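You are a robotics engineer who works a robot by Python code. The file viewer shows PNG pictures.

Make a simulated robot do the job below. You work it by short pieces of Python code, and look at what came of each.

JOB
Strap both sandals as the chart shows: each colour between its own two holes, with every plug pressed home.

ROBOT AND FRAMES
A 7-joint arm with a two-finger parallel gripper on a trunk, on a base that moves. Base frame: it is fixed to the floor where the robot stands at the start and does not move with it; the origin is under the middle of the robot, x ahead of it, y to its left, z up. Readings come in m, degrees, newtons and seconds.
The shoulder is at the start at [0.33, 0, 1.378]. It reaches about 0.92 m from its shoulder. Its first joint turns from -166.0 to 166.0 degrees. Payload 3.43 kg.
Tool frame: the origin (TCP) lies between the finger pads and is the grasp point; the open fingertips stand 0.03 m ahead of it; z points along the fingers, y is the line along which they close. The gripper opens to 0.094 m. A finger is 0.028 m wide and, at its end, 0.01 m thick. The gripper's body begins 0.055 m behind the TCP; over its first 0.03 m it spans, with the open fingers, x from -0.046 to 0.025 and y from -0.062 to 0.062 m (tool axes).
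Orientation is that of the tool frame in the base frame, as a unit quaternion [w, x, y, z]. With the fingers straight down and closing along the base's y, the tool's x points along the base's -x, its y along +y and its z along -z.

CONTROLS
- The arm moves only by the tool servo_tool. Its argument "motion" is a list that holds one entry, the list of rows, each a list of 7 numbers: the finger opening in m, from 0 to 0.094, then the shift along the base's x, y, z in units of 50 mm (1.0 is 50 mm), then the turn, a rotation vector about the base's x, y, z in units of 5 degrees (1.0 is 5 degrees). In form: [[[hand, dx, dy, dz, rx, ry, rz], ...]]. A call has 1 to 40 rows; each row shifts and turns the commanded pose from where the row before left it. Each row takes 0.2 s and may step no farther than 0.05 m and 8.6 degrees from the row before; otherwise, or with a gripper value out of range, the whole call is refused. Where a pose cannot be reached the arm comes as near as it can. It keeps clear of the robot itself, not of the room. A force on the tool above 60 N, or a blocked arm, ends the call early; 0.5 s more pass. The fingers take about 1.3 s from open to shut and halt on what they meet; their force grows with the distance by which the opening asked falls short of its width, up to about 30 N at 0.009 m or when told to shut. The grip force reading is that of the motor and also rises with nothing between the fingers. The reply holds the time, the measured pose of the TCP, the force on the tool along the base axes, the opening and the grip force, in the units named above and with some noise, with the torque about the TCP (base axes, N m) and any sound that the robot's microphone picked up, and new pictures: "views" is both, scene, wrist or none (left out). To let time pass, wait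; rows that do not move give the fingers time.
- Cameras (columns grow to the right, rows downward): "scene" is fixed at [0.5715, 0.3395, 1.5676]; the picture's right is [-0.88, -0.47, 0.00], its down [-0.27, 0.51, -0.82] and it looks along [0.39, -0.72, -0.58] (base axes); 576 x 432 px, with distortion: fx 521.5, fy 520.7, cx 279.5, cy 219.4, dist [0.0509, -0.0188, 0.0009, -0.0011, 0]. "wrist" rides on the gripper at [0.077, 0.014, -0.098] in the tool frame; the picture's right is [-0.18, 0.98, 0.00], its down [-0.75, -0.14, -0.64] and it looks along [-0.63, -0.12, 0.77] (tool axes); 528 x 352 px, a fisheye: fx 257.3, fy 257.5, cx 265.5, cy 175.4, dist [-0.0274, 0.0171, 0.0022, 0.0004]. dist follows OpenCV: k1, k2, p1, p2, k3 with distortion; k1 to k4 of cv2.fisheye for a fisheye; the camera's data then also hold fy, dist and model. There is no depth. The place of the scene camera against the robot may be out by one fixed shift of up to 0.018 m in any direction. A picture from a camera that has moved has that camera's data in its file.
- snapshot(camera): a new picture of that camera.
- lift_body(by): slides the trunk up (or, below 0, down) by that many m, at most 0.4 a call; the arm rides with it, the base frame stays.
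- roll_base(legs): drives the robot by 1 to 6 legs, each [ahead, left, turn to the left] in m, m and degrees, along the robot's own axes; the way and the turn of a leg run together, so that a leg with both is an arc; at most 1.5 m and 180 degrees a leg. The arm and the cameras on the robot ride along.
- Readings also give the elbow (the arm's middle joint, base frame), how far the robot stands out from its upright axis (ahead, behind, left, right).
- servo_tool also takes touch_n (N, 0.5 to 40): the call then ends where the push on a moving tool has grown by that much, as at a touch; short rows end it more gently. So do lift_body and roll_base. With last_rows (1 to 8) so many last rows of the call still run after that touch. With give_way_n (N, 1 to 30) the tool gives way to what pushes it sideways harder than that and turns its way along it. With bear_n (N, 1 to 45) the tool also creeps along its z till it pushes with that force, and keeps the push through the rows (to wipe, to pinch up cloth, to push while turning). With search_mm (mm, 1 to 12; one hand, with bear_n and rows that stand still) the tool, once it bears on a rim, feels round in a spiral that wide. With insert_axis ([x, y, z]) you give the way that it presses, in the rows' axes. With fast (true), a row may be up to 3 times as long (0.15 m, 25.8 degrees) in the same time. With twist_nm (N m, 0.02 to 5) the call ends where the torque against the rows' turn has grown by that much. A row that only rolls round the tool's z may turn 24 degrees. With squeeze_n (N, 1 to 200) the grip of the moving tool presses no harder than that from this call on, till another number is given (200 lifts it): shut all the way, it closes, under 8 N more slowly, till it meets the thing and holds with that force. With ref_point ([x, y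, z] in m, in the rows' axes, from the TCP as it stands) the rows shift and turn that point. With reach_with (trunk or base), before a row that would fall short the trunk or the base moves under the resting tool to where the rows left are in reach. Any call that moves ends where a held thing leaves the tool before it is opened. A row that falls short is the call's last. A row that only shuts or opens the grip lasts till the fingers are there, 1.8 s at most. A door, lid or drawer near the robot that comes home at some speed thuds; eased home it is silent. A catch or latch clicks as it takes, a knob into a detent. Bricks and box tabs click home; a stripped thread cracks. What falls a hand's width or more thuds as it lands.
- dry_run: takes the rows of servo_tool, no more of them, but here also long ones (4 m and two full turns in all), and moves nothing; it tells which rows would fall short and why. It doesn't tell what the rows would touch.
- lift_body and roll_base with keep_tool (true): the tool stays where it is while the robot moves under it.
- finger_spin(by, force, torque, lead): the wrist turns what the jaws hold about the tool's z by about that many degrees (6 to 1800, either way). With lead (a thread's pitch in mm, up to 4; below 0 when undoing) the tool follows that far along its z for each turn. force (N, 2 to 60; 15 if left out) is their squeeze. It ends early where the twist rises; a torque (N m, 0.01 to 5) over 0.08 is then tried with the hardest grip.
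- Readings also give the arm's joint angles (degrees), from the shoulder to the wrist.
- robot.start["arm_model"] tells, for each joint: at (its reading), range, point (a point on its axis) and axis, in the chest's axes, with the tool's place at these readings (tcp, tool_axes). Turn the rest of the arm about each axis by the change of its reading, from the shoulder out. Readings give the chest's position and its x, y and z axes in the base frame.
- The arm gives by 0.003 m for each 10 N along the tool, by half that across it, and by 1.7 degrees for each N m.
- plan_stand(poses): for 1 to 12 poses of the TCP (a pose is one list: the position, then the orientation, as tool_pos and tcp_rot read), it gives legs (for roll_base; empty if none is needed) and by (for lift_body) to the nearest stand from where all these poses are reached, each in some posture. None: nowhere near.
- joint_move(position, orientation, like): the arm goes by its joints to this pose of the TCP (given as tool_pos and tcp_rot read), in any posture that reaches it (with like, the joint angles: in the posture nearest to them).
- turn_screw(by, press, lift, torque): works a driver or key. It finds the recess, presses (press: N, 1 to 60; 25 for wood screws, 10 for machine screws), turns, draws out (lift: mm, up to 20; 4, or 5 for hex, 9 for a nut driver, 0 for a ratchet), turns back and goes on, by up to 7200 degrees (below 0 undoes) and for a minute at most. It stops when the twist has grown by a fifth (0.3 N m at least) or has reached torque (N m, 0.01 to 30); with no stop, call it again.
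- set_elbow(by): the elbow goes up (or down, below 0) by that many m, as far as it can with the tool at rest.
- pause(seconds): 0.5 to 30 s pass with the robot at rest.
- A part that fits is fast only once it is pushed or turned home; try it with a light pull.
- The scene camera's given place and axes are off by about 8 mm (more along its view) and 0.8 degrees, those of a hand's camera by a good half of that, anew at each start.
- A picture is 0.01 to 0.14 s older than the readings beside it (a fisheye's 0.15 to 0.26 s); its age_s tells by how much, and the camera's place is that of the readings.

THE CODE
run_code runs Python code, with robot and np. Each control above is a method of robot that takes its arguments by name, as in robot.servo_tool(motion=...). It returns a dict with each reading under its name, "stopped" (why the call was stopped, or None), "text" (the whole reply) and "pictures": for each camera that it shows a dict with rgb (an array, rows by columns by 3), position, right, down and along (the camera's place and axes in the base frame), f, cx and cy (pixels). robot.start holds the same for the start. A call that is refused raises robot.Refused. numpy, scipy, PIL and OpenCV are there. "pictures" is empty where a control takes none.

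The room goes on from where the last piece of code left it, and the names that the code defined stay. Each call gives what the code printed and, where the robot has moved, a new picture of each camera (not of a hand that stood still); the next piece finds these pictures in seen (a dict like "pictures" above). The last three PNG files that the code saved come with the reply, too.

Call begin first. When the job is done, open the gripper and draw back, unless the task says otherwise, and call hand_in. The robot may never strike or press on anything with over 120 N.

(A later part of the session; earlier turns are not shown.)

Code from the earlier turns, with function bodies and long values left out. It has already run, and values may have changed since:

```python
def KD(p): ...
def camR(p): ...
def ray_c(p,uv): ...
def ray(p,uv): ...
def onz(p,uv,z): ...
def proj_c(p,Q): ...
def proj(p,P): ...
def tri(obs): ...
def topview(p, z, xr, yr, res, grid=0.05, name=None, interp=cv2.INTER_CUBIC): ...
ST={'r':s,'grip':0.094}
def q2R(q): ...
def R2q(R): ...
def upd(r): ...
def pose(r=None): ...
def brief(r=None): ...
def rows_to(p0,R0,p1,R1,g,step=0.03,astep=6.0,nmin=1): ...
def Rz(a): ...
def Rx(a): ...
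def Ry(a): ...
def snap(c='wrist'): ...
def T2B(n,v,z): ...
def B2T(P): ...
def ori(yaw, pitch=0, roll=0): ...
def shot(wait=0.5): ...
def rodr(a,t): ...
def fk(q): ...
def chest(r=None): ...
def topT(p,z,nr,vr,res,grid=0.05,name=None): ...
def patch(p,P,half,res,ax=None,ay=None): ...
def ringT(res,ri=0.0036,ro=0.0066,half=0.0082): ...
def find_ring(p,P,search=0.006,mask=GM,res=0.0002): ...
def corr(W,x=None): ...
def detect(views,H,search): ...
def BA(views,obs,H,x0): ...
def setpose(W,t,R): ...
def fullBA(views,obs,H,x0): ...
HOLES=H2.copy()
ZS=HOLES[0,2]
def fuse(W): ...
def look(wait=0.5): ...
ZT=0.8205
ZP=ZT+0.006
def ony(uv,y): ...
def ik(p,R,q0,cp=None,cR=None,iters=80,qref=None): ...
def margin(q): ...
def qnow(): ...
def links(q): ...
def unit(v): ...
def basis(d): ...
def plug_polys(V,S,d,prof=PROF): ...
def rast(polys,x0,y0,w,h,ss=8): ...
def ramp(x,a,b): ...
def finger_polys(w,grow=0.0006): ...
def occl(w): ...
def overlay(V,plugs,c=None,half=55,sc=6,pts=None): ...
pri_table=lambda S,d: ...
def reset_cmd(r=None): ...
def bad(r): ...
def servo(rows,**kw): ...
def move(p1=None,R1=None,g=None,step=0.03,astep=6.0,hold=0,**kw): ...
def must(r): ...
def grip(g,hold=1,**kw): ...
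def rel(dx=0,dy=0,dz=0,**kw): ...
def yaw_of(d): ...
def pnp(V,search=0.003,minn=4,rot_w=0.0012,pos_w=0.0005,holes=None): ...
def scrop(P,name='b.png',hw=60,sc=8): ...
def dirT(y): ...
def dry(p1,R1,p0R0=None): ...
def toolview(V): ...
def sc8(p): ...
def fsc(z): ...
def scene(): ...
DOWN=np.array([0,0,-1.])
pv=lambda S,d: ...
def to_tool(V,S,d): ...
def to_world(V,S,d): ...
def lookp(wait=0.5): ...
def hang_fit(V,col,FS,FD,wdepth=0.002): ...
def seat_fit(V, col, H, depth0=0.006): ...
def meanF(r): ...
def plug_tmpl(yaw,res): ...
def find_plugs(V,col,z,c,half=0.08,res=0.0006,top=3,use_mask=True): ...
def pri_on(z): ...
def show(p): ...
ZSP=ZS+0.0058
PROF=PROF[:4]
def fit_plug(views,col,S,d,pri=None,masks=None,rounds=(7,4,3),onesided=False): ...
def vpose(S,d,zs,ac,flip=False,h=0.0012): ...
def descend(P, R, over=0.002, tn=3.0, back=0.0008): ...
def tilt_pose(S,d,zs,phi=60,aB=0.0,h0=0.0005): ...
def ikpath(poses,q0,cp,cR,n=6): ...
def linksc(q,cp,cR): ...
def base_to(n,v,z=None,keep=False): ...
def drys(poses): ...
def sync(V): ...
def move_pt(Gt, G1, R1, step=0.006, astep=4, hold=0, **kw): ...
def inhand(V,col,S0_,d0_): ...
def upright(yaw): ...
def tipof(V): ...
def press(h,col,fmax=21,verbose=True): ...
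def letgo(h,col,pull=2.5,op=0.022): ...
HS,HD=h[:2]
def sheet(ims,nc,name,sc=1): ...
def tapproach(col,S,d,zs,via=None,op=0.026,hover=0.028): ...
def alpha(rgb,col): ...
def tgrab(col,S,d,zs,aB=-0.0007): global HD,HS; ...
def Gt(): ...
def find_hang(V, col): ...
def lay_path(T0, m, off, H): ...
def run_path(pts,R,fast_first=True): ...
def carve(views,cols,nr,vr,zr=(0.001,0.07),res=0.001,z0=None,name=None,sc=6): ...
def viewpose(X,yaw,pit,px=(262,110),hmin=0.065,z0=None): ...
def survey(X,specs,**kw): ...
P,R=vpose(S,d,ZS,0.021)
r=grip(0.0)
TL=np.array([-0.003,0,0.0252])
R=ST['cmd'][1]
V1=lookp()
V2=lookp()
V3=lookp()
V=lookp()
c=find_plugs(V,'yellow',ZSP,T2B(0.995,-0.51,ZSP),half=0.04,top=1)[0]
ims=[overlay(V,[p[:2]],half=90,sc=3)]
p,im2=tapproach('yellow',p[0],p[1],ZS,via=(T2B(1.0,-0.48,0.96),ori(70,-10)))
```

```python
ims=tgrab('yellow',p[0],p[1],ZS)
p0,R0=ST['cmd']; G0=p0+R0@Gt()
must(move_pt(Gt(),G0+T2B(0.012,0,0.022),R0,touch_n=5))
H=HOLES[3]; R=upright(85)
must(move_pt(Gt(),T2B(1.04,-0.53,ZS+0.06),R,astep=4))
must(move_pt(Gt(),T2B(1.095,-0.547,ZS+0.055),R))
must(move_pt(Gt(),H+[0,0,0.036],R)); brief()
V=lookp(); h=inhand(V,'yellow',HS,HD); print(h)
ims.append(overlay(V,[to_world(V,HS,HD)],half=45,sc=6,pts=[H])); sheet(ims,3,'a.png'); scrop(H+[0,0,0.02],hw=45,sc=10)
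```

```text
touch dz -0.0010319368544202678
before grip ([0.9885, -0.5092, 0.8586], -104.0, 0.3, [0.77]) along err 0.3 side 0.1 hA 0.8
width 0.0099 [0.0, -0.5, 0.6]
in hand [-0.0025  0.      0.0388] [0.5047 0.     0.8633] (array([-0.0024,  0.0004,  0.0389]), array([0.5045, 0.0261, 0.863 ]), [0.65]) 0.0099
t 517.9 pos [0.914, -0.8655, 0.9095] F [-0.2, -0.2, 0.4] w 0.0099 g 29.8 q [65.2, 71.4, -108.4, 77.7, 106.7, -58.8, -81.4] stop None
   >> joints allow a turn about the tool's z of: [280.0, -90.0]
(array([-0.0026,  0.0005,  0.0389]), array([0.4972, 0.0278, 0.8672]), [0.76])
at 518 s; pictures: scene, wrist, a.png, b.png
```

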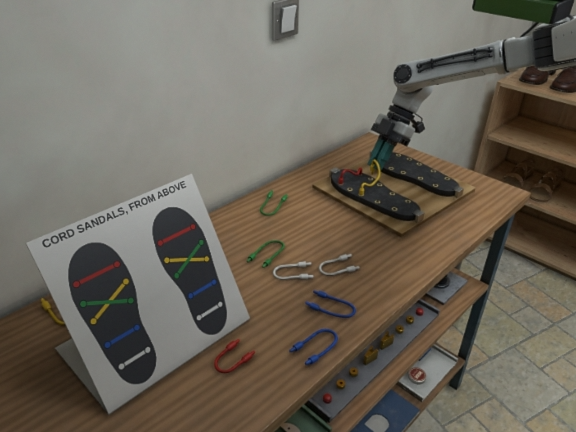

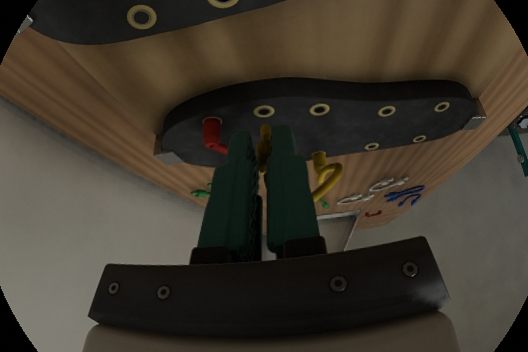

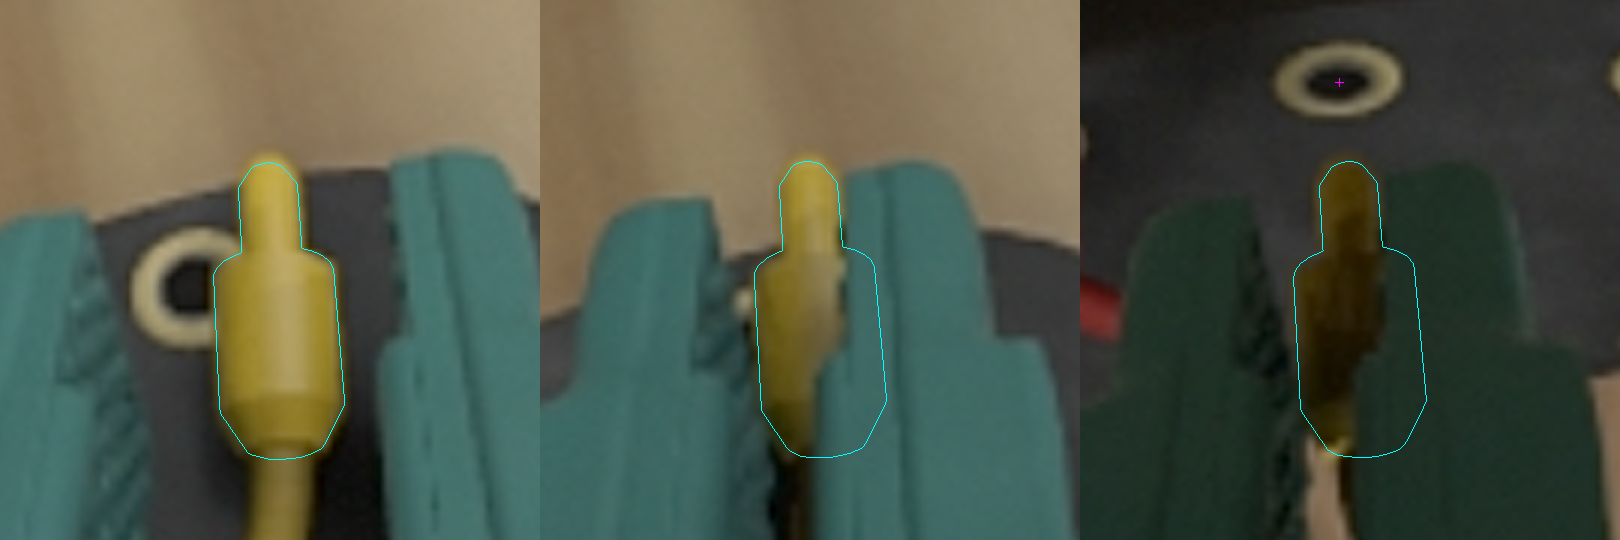

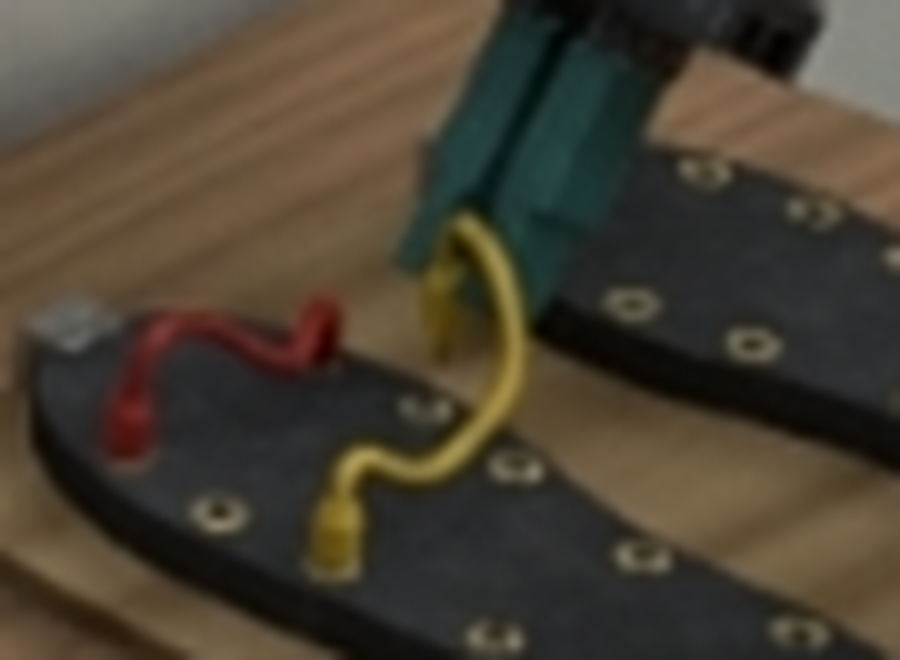

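```python
ok,ims=press(3,'yellow')
if ok:
    ims+=letgo(3,'yellow')
    must(move(T2B(1.13,-0.50,0.96),ori(20,-10),g=0.094)); V=lookp(1.0)
    ims.append(topT(V,ZSP,(1.0,1.2),(-0.6,-0.4),0.2/420,0.05))
sheet(ims,4,'a.png'); scrop(H+T2B(0,0.03,0.02),hw=45,sc=10)
```

```text
aligned [-0.236  -0.1425 -1.0489] rings 5 axis [-0.0004  0.0009 -1.    ]
depth,Fz,Flat [(-1.1, -0.3, 0.3), (0.5, -0.1, 0.1), (1.7, 0.8, 0.3), (2.0, 5.4, 1.1), (2.7, 7.4, 2.3), (5.9, 3.5, 2.0), (6.5, 4.2, 1.9), (7.1, 6.9, 1.5), (8.4, 9.1, 2.3), (8.7, 10.0, 2.2), (8.8, 12.5, 2.5), (11.7, 9.6, 0.4), (12.7, 10.5, 0.5), (12.7, 12.8, 1.0), (12.8, 17.7, 1.3), (12.9, 19.8, 1.7), (12.9, 22.6, 2.4)] offset [  0.1293   0.4376 -12.8542] w 0.01 ok True
pull -5.3 rise mm 0.1
seat gap mm -0.04 [0.9]
at 566 s; pictures: scene, wrist, a.png, b.png
```

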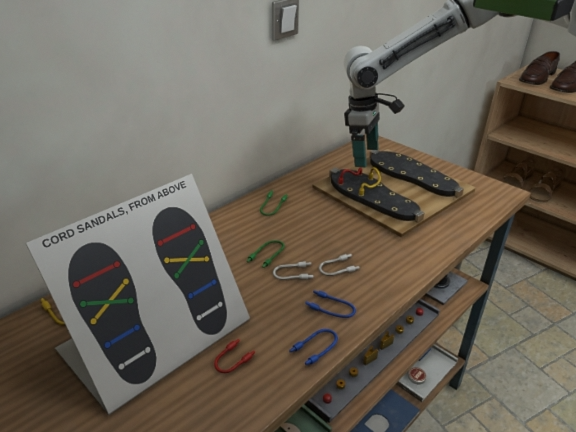

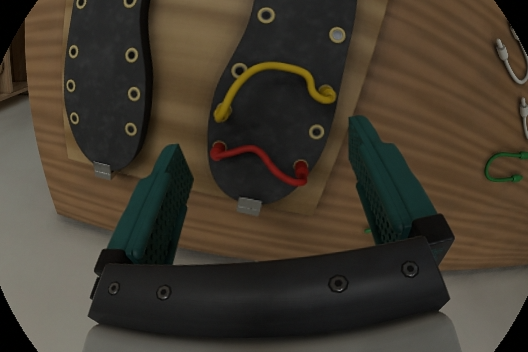

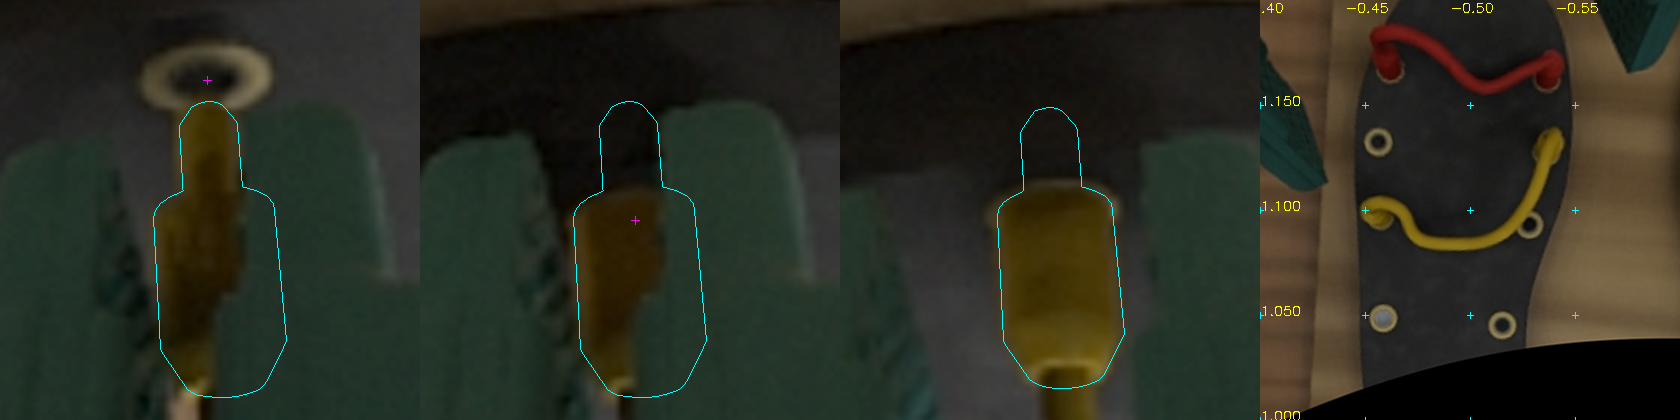

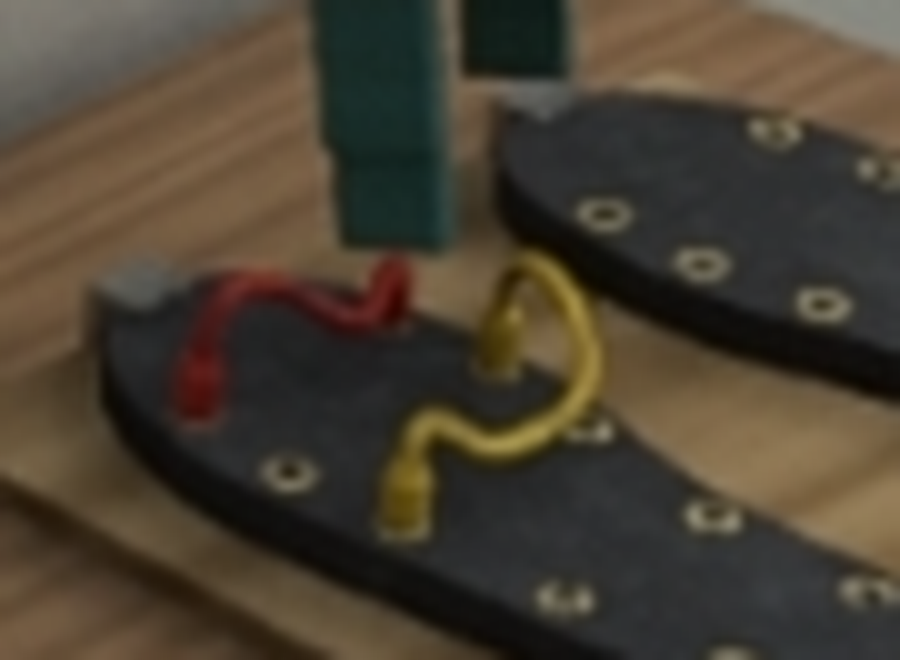

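```python
must(move(T2B(1.10,-0.30,0.96),ori(0,0),g=0.094))
must(move(T2B(1.13,-0.14,0.94),ori(0,-5))); A2=look()
L=[fit_plug([A2],'green',q[0],q[1],pri_on(ZP)) for q in find_plugs(A2,'green',ZP,T2B(1.11,-0.13,ZP),half=0.06,top=2)]
for q in L: print(show(q))
q=max(L,key=lambda q:B2T(q[0])[0])
p,ims=tapproach('green',q[0],q[1],ZT,via=(T2B(1.12,-0.17,0.94),ori(-50,-20)))
sheet(ims+[overlay(A2,[l[:2] for l in L],half=90,sc=3)],2,'a.png')
```

```text
([1.1293, -0.0976, 0.8265], 105.3, -0.1, [0.94])
([1.0909, -0.1086, 0.8265], 104.4, 0.1, [0.94])
[[0.92, -0.47, 1.164], [1.17, -0.27, 1.08], [1.184, -0.3, 1.025]]
t 576.8 pos [1.0523, -0.4561, 0.8752] F [0.2, -0.5, -0.2] w 0.0258 g 0.1 q [19.2, 51.8, -83.1, 53.7, 118.6, -62.6, 85.7] stop None
   >> joints allow a turn about the tool's z of: [100.0, -260.0]
([1.1302, -0.0982, 0.8264], 105.3, -0.1, [0.95]) 0
at 577 s; pictures: scene, wrist, a.png
```

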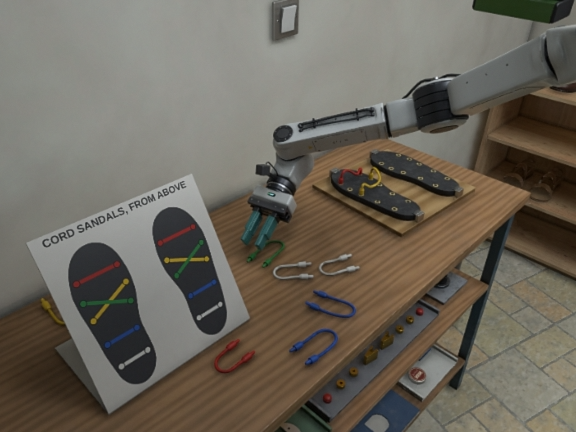

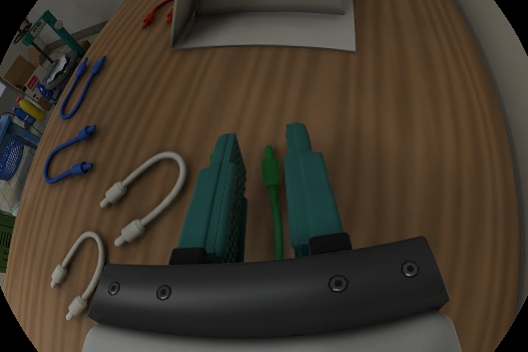

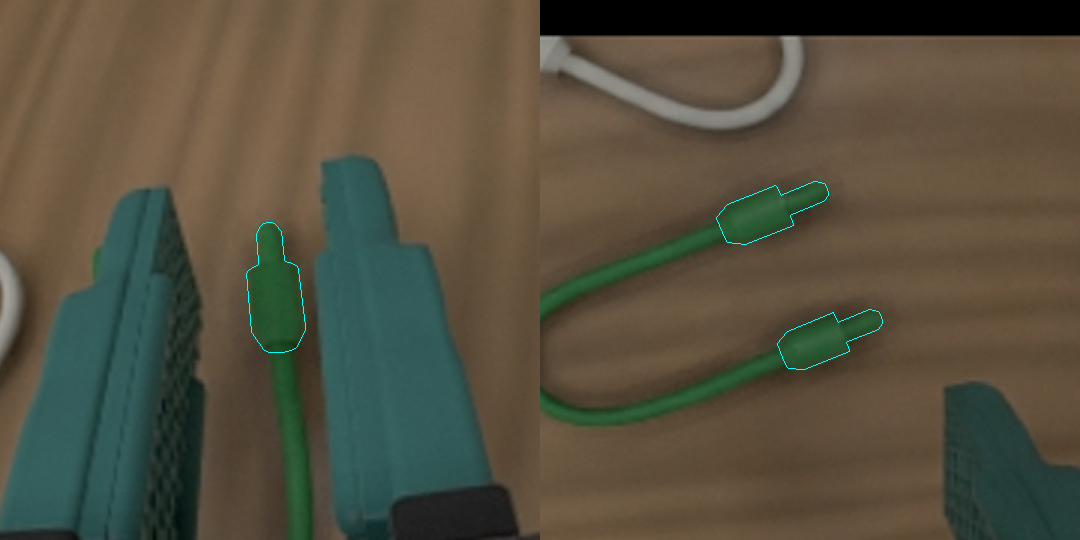

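```python
ims=tgrab('green',p[0],p[1],ZT)
must(rel(*T2B(-0.01,-0.04,0.21),step=0.012))
R=upright(-65); G1=T2B(1.06,-0.36,1.075); print(drys([(G1-R@Gt(),R)]))
must(move_pt(Gt(),G1,R,step=0.01,astep=4,hold=3)); brief()
V=lookp(2.0); h=inhand(V,'green',HS,HD); print(h)
def find_hang(V,col,zr=(0.04,0.23)):
    G=V['tool']+V['toolR']@Gt(); fw=-V['toolR'][:,0]*[1,1,0]; fw=unit(fw); sd=np.cross([0,0,1.],fw)
    A=alpha(V['rgb'],col)*(1-occl(V['w'])); best=(-9,None)
    for dz in np.arange(zr[0],zr[1],0.003):
        for l in np.arange(-0.036,0.037,0.003):
            S=G+0.014*fw+l*sd-[0,0,dz]; pl=plug_polys(V,S,DOWN,PROF); lo=np.floor(pl.reshape(-1,2).min(0)).astype(int)-4; hi=np.ceil(pl.reshape(-1,2).max(0)).astype(int)+4
            if lo.min()<0 or hi[0]>527 or hi[1]>351: continue
            M=rast(pl,lo[0],lo[1],hi[0]-lo[0],hi[1]-lo[1],2); a_=A[lo[1]:hi[1],lo[0]:hi[0]]
            sc=np.minimum(M,a_).sum()/np.maximum(M,a_).sum()
            if sc>best[0]: best=(sc,S)
    S=best[1]; u=unit(S-V['position']); S0_=S.copy()
    f=fit_plug([V],col,S,DOWN,lambda S,d:[d[0]/0.2,d[1]/0.2,((S-S0_)@u)/0.005],rounds=(5,3))
    return f,f[0]+0.012*f[1]-G
f,off=find_hang(V,'green'); print(show(f),B2T(off)); Sv=scene()
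ims+=[overlay(V,[f[:2],to_world(V,HS,HD)],c=(262,100),half=90,sc=3),overlay(Sv,[f[:2]],c=proj(Sv,f[0]+[0,0,0.07])[0],half=45,sc=6)]; sheet(ims,2,'a.png')
```

```text
touch dz -9.134295108981227e-05
before grip ([1.1301, -0.0986, 0.8264], 104.9, -0.1, [0.95]) along err -0.9 side 2.0 hA 0.3
before grip ([1.1307, -0.0992, 0.8264], 105.0, -0.2, [0.95]) along err -0.1 side -0.9 hA 0.5
width 0.0105 [-0.1, -0.1, 0.7]
in hand [-0.0025  0.      0.0383] [0.4974 0.     0.8675] (array([-0.0024, -0.0002,  0.0386]), array([ 0.493 , -0.0171,  0.8699]), [0.86]) 0.0105
every row is in reach
t 595.7 pos [0.9035, -0.6337, 1.0953] F [0.4, -0.2, -0.3] w 0.0105 g 29.7 q [34.2, 102.5, -120.1, 133.4, 69.5, -88.3, 167.3] stop None
   >> mean force: [-0.02, -0.25, -0.41] | joints allow a turn about the tool's z of: [10.0, -220.0]
(array([-0.0025, -0.0001,  0.0387]), array([ 0.4847, -0.0149,  0.8746]), [0.86])
([1.0689, -0.3733, 0.9375], -90.0, -81.9, [0.88]) [ 0.0091 -0.0142 -0.1495]
at 598 s; pictures: scene, wrist, a.png
```

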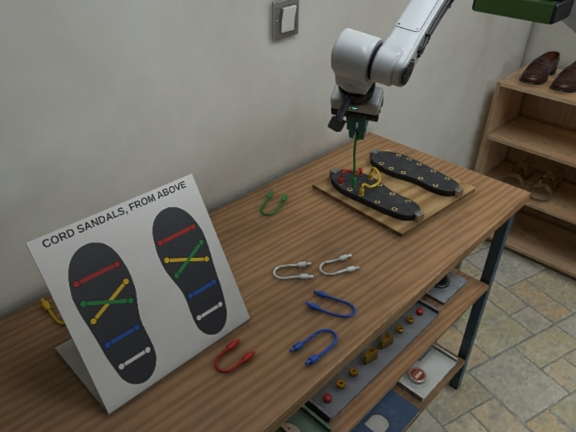

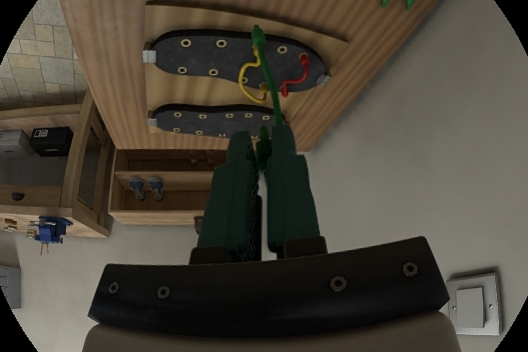

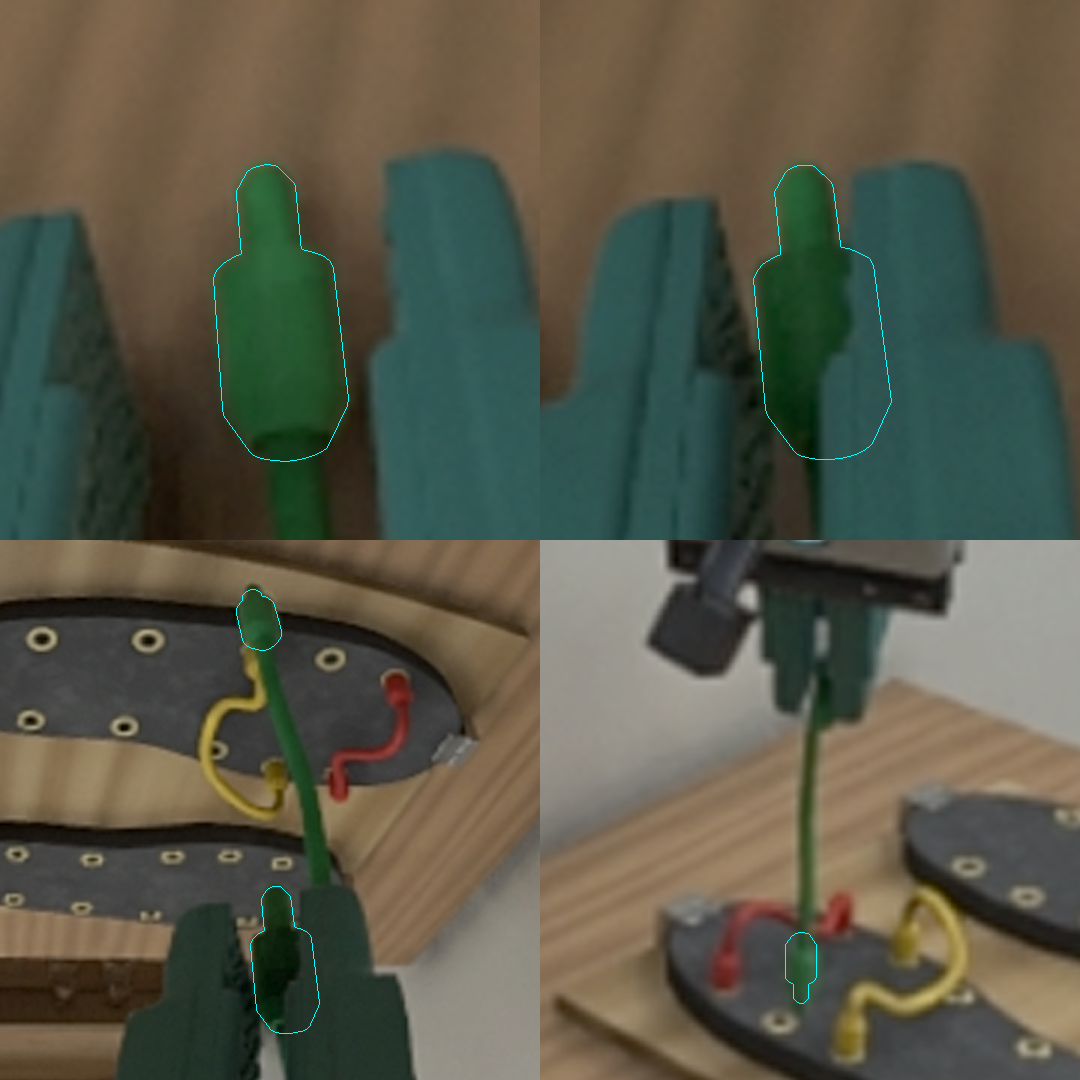

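```python
def rope_pts(T0,m1,off,H,via,hclear):
    z=np.array([0,0,1.]); G0=T0-off
    pts=[G0-0.006*m1+0.02*z,G0-0.006*m1+0.006*z,G0+0.002*m1-0.001*z,G0+0.014*m1-0.005*z,G0+0.026*m1-0.014*z,G0+0.036*m1-0.028*z,G0+0.052*m1-0.042*z]
    for v in via: pts.append(v)
    pts+= [H+hclear*z,H+0.036*z]
    return pts
off=T2B(0.009,-0.014,-0.153); H=HOLES[8]; R=upright(-70)
pts=rope_pts(T2B(1.0,-0.514,ZS),dirT(65),off,H,[T2B(1.05,-0.455,ZS+0.085),T2B(1.10,-0.465,ZS+0.072)],0.06)
print(B2T(np.array(pts)).round(3))
r=upd(robot.set_elbow(by=-0.12)); reset_cmd(); brief()
t=drys([(p_-R@Gt(),R) for p_ in pts]+[(pts[-1]-[0,0,0.026]-R@Gt(),R)]); print(t)
```

```text
[[ 0.988 -0.505  1.026]
 [ 0.988 -0.505  1.012]
 [ 0.992 -0.498  1.005]
 [ 0.997 -0.487  1.001]
 [ 1.002 -0.476  0.992]
 [ 1.006 -0.467  0.978]
 [ 1.013 -0.453  0.964]
 [ 1.05  -0.455  0.938]
 [ 1.1   -0.465  0.925]
 [ 1.135 -0.455  0.913]
 [ 1.135 -0.455  0.889]]
t 599.1 pos [0.9035, -0.6337, 1.095] F [-0.3, 0.5, -0.7] w 0.0105 g 30.4 q [40.5, 89.2, -106.1, 134.5, 67.2, -106.8, 160.4] stop None
every row is in reach
at 599 s; pictures: scene, wrist
```

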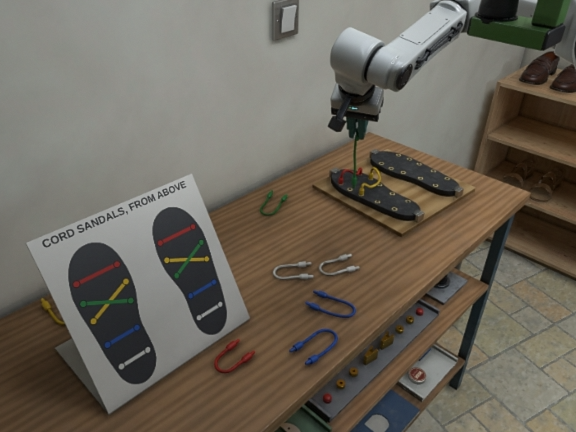

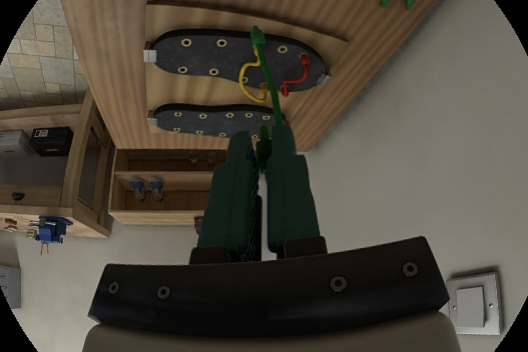

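```python
def run_path(pts,R,Rend=None,shots=()):
    out=[]
    must(move_pt(Gt(),pts[0],R,step=0.008,astep=3,hold=2)); robot.pause(seconds=2.0)
    for k,p_ in enumerate(pts[1:],1):
        must(move_pt(Gt(),p_,Rend if (Rend is not None and k>=len(pts)-2) else R,step=0.003,astep=2))
        if k in shots: out.append(overlay(look(),[],c=(262,100),half=100,sc=2))
    return out
ims=run_path(pts,R,upright(-82),shots=(3,5,6,7)); brief()
V=lookp(1.0); h=inhand(V,'green',HS,HD); print(h,V['npnp'])
sheet(ims+[overlay(V,[to_world(V,HS,HD)],half=100,sc=2,pts=[H])],3,'a.png',1.3); scrop(T2B(1.08,-0.49,ZS+0.02),hw=50,sc=10)
```

```text
t 630.2 pos [0.9568, -0.745, 0.9103] F [-0.5, -0.2, 0.0] w 0.0105 g 30.0 q [41.7, 72.6, -118.7, 99.9, 50.8, -92.3, 153.2] stop None
   >> joints allow a turn about the tool's z of: [70.0, -340.0]
(array([-0.0023, -0.0002,  0.0386]), array([ 0.4947, -0.0145,  0.8689]), [0.91]) 3
at 631 s; pictures: scene, wrist, a.png, b.png
```

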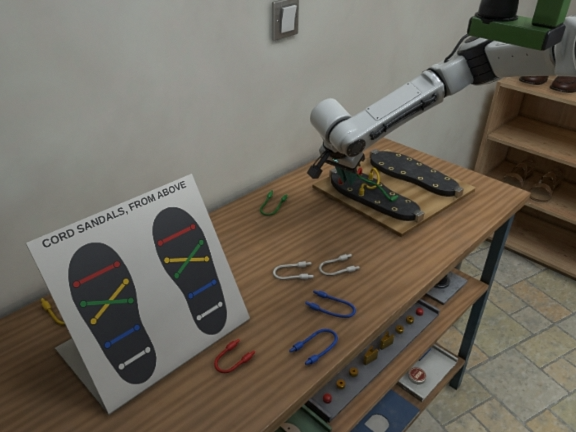

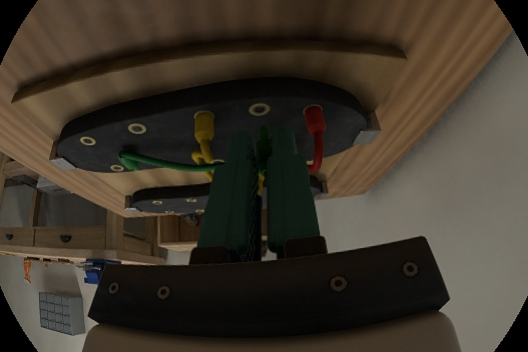

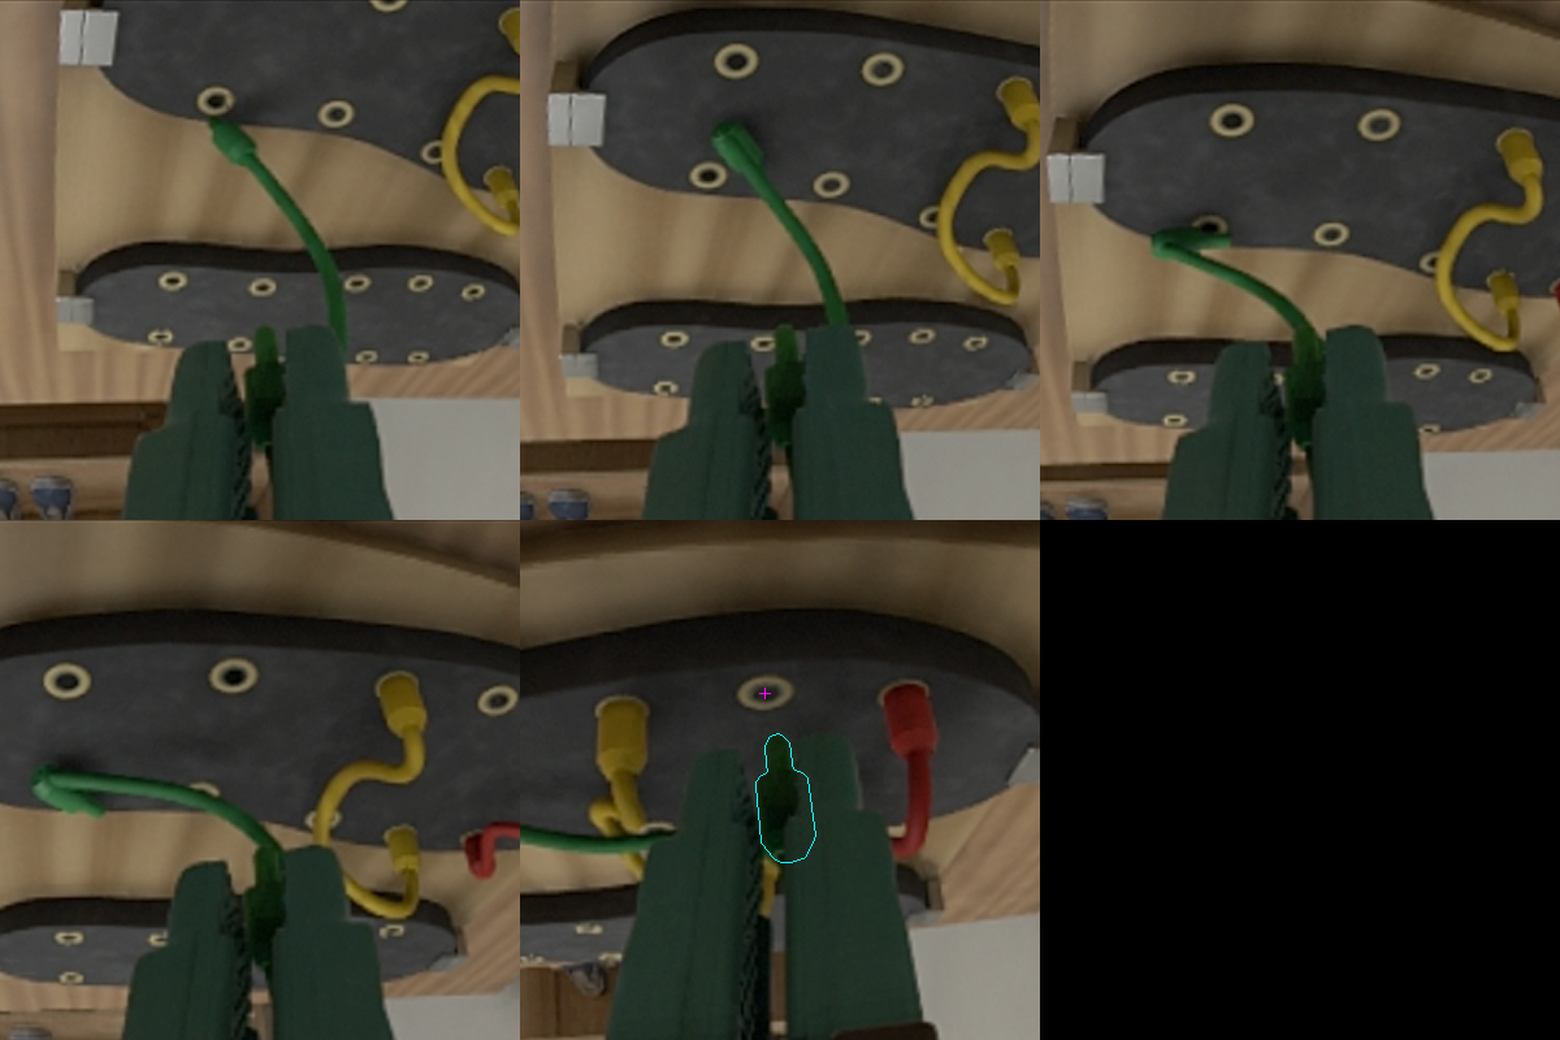

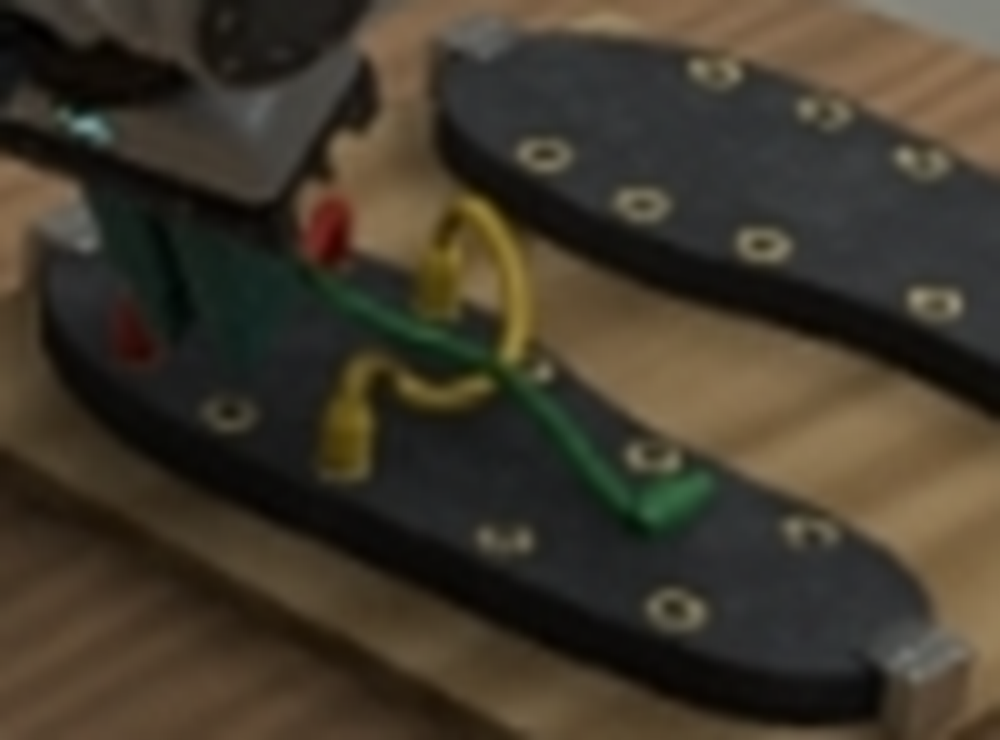

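```python
def afterlook(col,c,yaw=0,half=0.07):
    P,R=viewpose(c,yaw,-5,px=(262,85),hmin=0.06); must(move(P,R,g=0.07)); V=lookp(1.0); out=[]
    for q in find_plugs(V,col,ZSP,c,half=half,top=2):
        f=fit_plug([V],col,q[0],q[1],pri_on(ZSP),rounds=(4,3)); print(round(q[2],2),show(f)); out.append(f)
    cT=B2T(c); im=topT(V,ZSP,(cT[0]-0.08,cT[0]+0.08),(cT[1]-0.08,cT[1]+0.08),0.16/540,0.02)
    return V,out,[overlay(V,[out[0][:2]],half=90,sc=3),im]
ok,ims=press(8,'green')
if ok:
    ims+=letgo(8,'green'); sheet(ims,3,'a.png')
    V,L,im2=afterlook('green',T2B(1.02,-0.495,ZSP),yaw=-30,half=0.05); sheet(im2,2,'b.png')
scrop(T2B(1.08,-0.49,ZS+0.02),'c.png',hw=50,sc=8)
```

```text
aligned [ 0.5945 -0.0162 -0.0052] rings 2 axis [ 0.0013 -0.0024 -1.    ]
depth,Fz,Flat [(-1.4, -0.0, 0.2), (-0.2, 0.2, 0.1), (1.1, 1.0, 2.2), (2.2, 1.7, 2.0), (2.8, 3.1, 1.2), (4.0, 4.2, 1.6), (5.6, 4.2, 0.6), (6.3, 6.4, 0.9), (6.8, 8.7, 0.6), (7.1, 9.4, 0.6), (7.8, 11.6, 0.8), (9.8, 9.0, 0.2), (11.7, 9.9, 1.7), (11.9, 11.6, 1.0), (11.8, 16.7, 4.3), (11.8, 20.1, 2.5), (11.8, 21.7, 3.3)] offset [  0.7131  -0.2927 -11.8144] w 0.0106 ok True
pull -5.1 rise mm -0.17
seat gap mm 0.67 [0.94]
0.83 ([1.0274, -0.4898, 0.8586], -93.7, 0.0, [0.91])
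0.66 ([1.0672, -0.4906, 0.8585], -26.2, 0.2, [0.68])
at 680 s; pictures: scene, wrist, a.png, b.png, c.png
```

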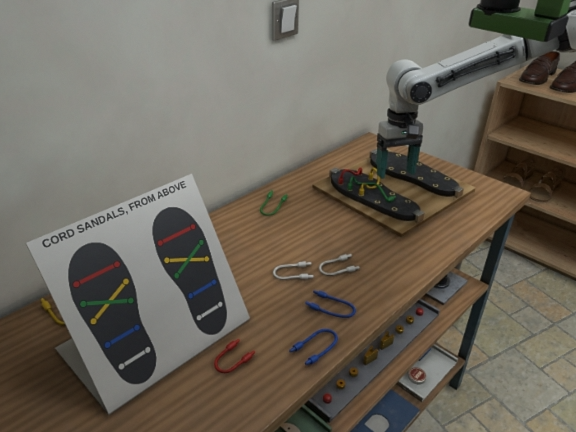

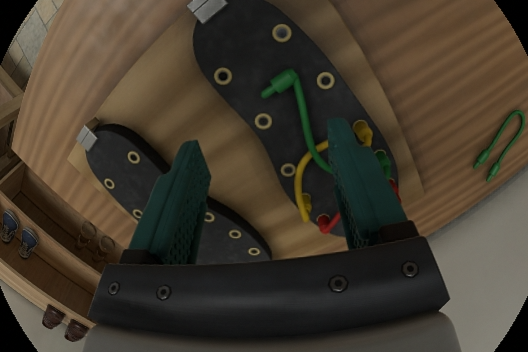

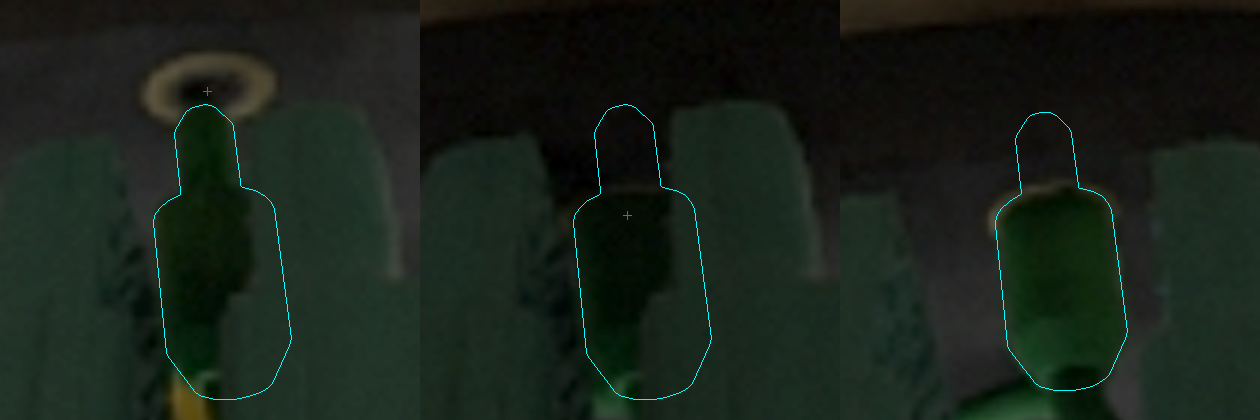

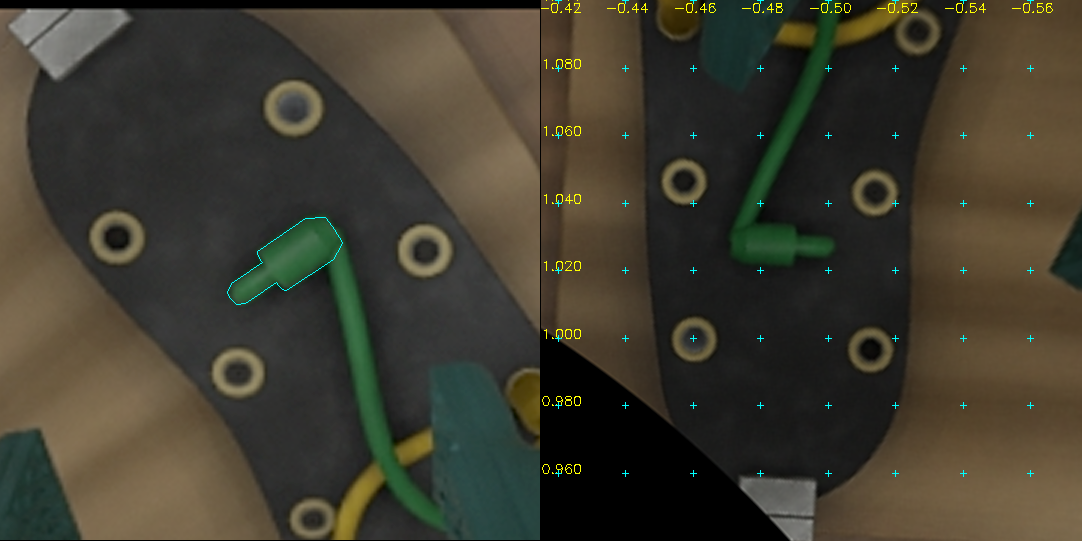

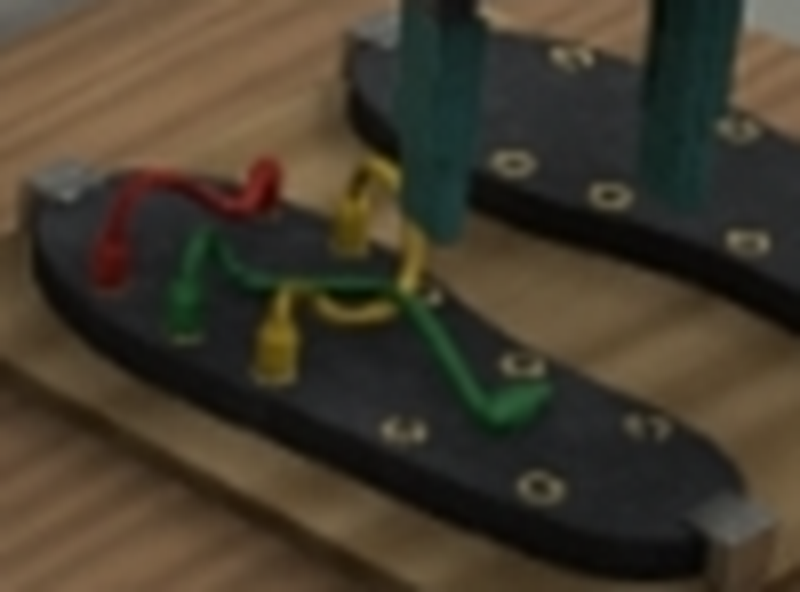

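```python
def vgrab(col,S,d,zs,ac,flip=False,op=0.024,hov=0.03):
    global TL,VD
    P,R=vpose(S,d,zs,ac,flip)
    t=drys([(P+[0,0,0.06],R),(P,R)])
    if 'every row is in reach' not in t: raise RuntimeError(t)
    must(move(P+[0,0,0.06],R,g=op)); must(move(P+[0,0,hov],R,step=0.01,touch_n=5)); V=lookp(); sync(V)
    q=fit_plug([V],col,S,d,pri_on(zs+0.0059),rounds=(4,3)); print('above',show(q))
    if q[2][0]>0.8 and np.linalg.norm(q[0]-S)<0.006: S,d=q[:2]
    P,R=vpose(S,d,zs,ac,flip); dz=descend(P,R,over=0.0); V1=lookp()
    if dz is not None and dz>0.0025: raise RuntimeError('landed high %.4f'%dz)
    r=grip(0.0); print('width',r['gripper_width'],'touch',dz)
    TL=R.T@(S-0.018*d-P); VD=R.T@d
    return [overlay(V,[(S,d)],half=90,sc=3),overlay(V1,[(S,d)],half=90,sc=3)]
def vmove(n,v,h,yaw=None,zs=None,step=0.004):
    zs=ZS if zs is None else zs
    R=ST['cmd'][1] if yaw is None else ori(yaw+(180 if VD[0]>0 else 0))
    return must(move_pt(TL,T2B(n,v,zs+0.006+h),R,step=step,astep=3,touch_n=3))
ims=vgrab('green',L[0][0],L[0][1],ZS,-0.006)
vmove(1.022,-0.468,0.008); vmove(0.992,-0.452,0.008); ims.append(overlay(look(),[],c=(290,100),half=90,sc=3))
vmove(0.995,-0.492,0.004,-103); ims.append(overlay(look(),[],c=(290,100),half=90,sc=3))
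sheet(ims,2,'a.png')
```

```text
above ([1.0276, -0.4895, 0.8587], -94.5, -0.3, [0.93])
width 0.0106 touch None
at 696 s; pictures: scene, wrist, a.png
```

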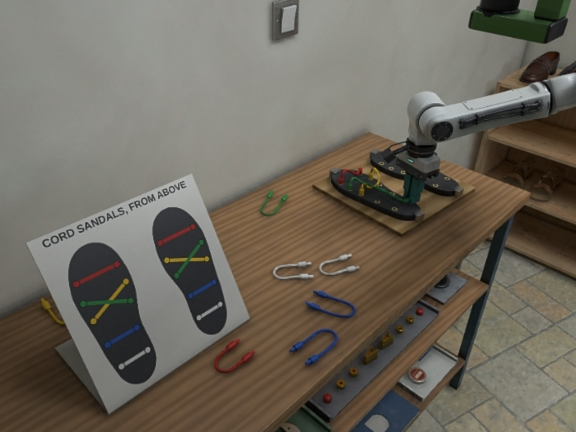

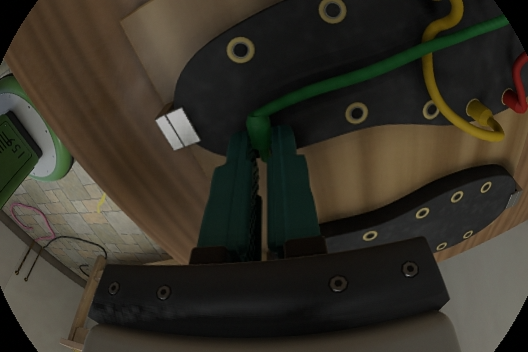

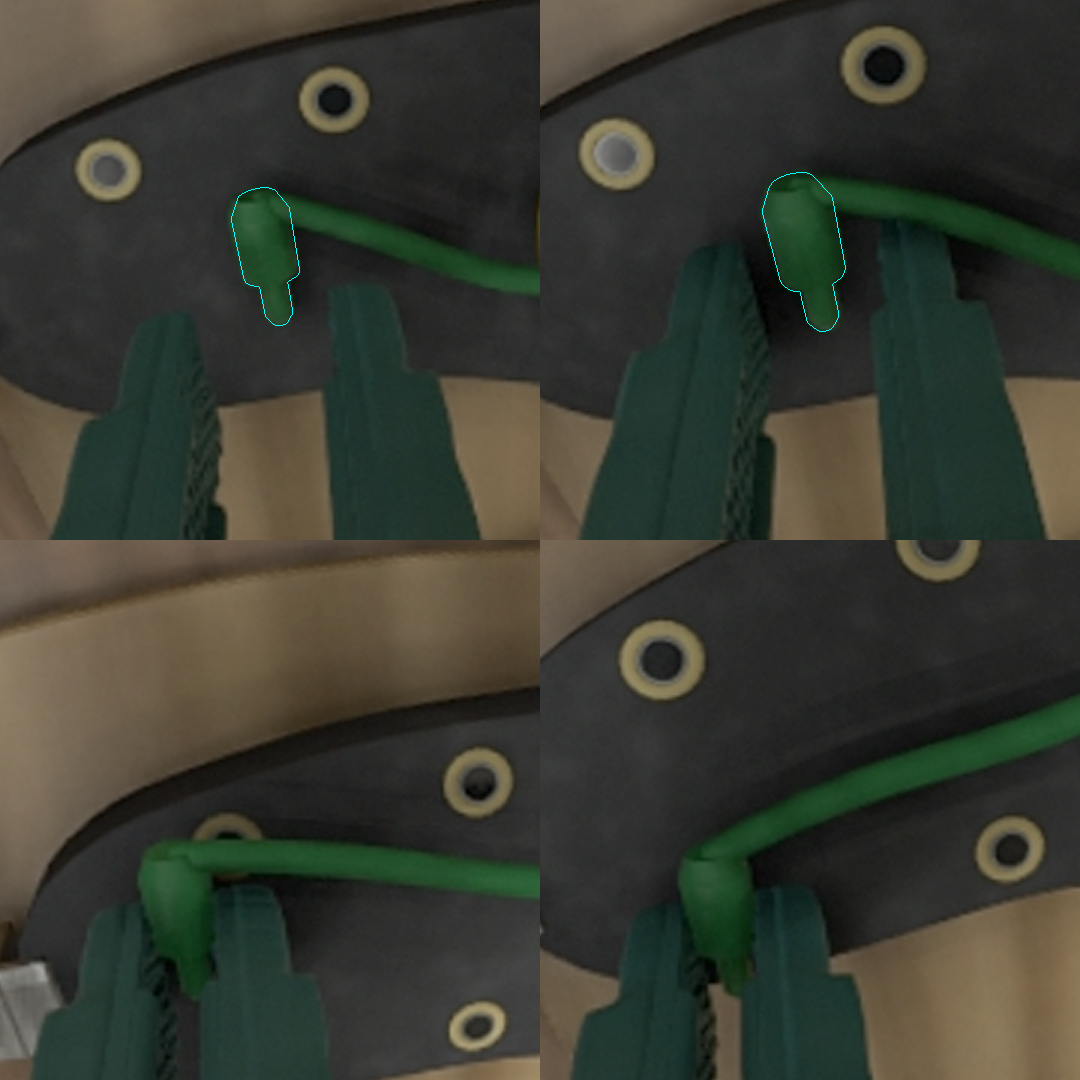

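```python
def vdrop(n,v,yaw,col,zs=None,op=0.02):
    zs=ZS if zs is None else zs
    vmove(n,v,0.004,yaw,zs)
    r=move_pt(TL,T2B(n,v,zs+0.0061),ST['cmd'][1],step=0.0015,touch_n=4); 
    p0,R0=ST['cmd']; d=R0@VD; S=p0+R0@TL+0.018*d
    grip(op); must(rel(dz=0.035,step=0.01)); V=lookp(0.8)
    c=find_plugs(V,col,zs+0.0059,S,half=0.035,top=1)[0]; p=fit_plug([V],col,c[0],c[1],pri_on(zs+0.0059),rounds=(4,3)); print('laid',show(p))
    return p,[overlay(V,[p[:2]],half=90,sc=3)]
p,ims=vdrop(1.0,-0.498,-114,'green')
sheet(ims,1,'a.png')
```

```text
laid ([0.9931, -0.514, 0.8586], -114.1, -0.2, [0.95])
at 701 s; pictures: scene, wrist, a.png
```

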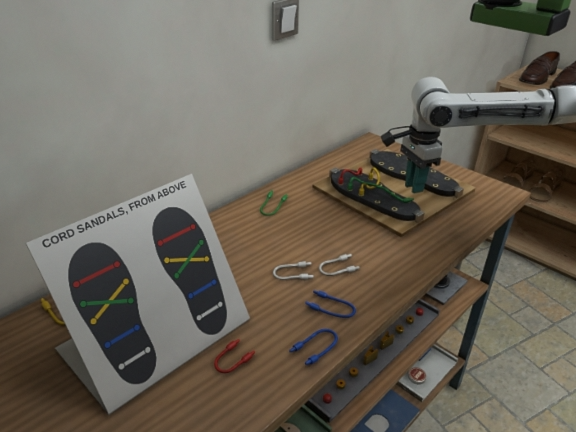

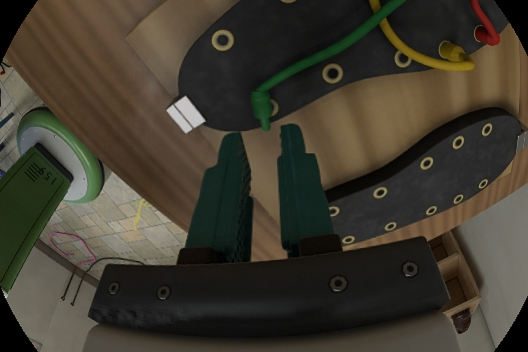

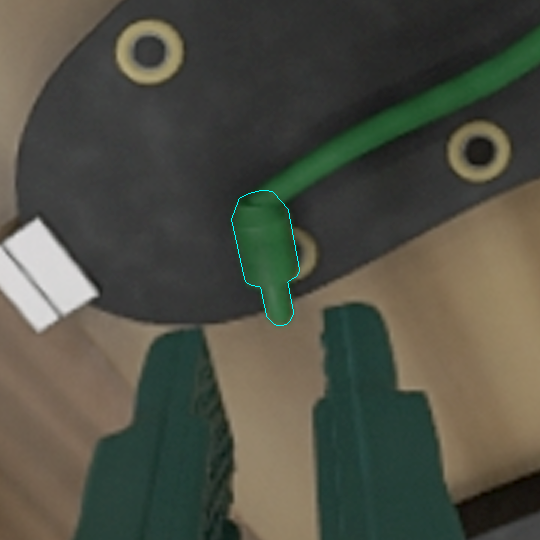

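```python
must(move(T2B(1.0,-0.49,0.965),ori(-10,0)))
p,ims=tapproach('green',p[0],p[1],ZS,via=(T2B(1.0,-0.48,0.965),ori(60,-10)),op=0.024)
ims+=tgrab('green',p[0],p[1],ZS)
sheet(ims,3,'a.png'); scrop(T2B(1.05,-0.49,ZS+0.02),hw=50,sc=8)
```

```text
[[0.966, -0.521, 1.315], [1.017, -0.302, 1.073], [1.077, -0.32, 1.059]]
t 712.7 pos [0.82, -0.7561, 0.9096] F [-1.0, -0.4, 0.2] w 0.0238 g 0.1 q [26.2, 81.7, -141.1, 97.7, 85.5, -100.0, 13.2] stop None
   >> joints allow a turn about the tool's z of: [160.0, -180.0]
([0.9929, -0.5142, 0.8586], -113.3, -0.2, [0.87]) 8
touch dz None
before grip ([0.9939, -0.5142, 0.8587], -111.5, 0.8, [0.91]) along err -0.0 side -0.2 hA -0.0
width 0.0107 [-1.3, 0.8, 6.1]
in hand [-0.002   0.      0.0381] [0.5103 0.     0.86  ] (array([-0.0007, -0.0007,  0.0388]), array([ 0.5553, -0.0494,  0.8302]), [0.78]) 0.0106
at 721 s; pictures: scene, wrist, a.png, b.png
```

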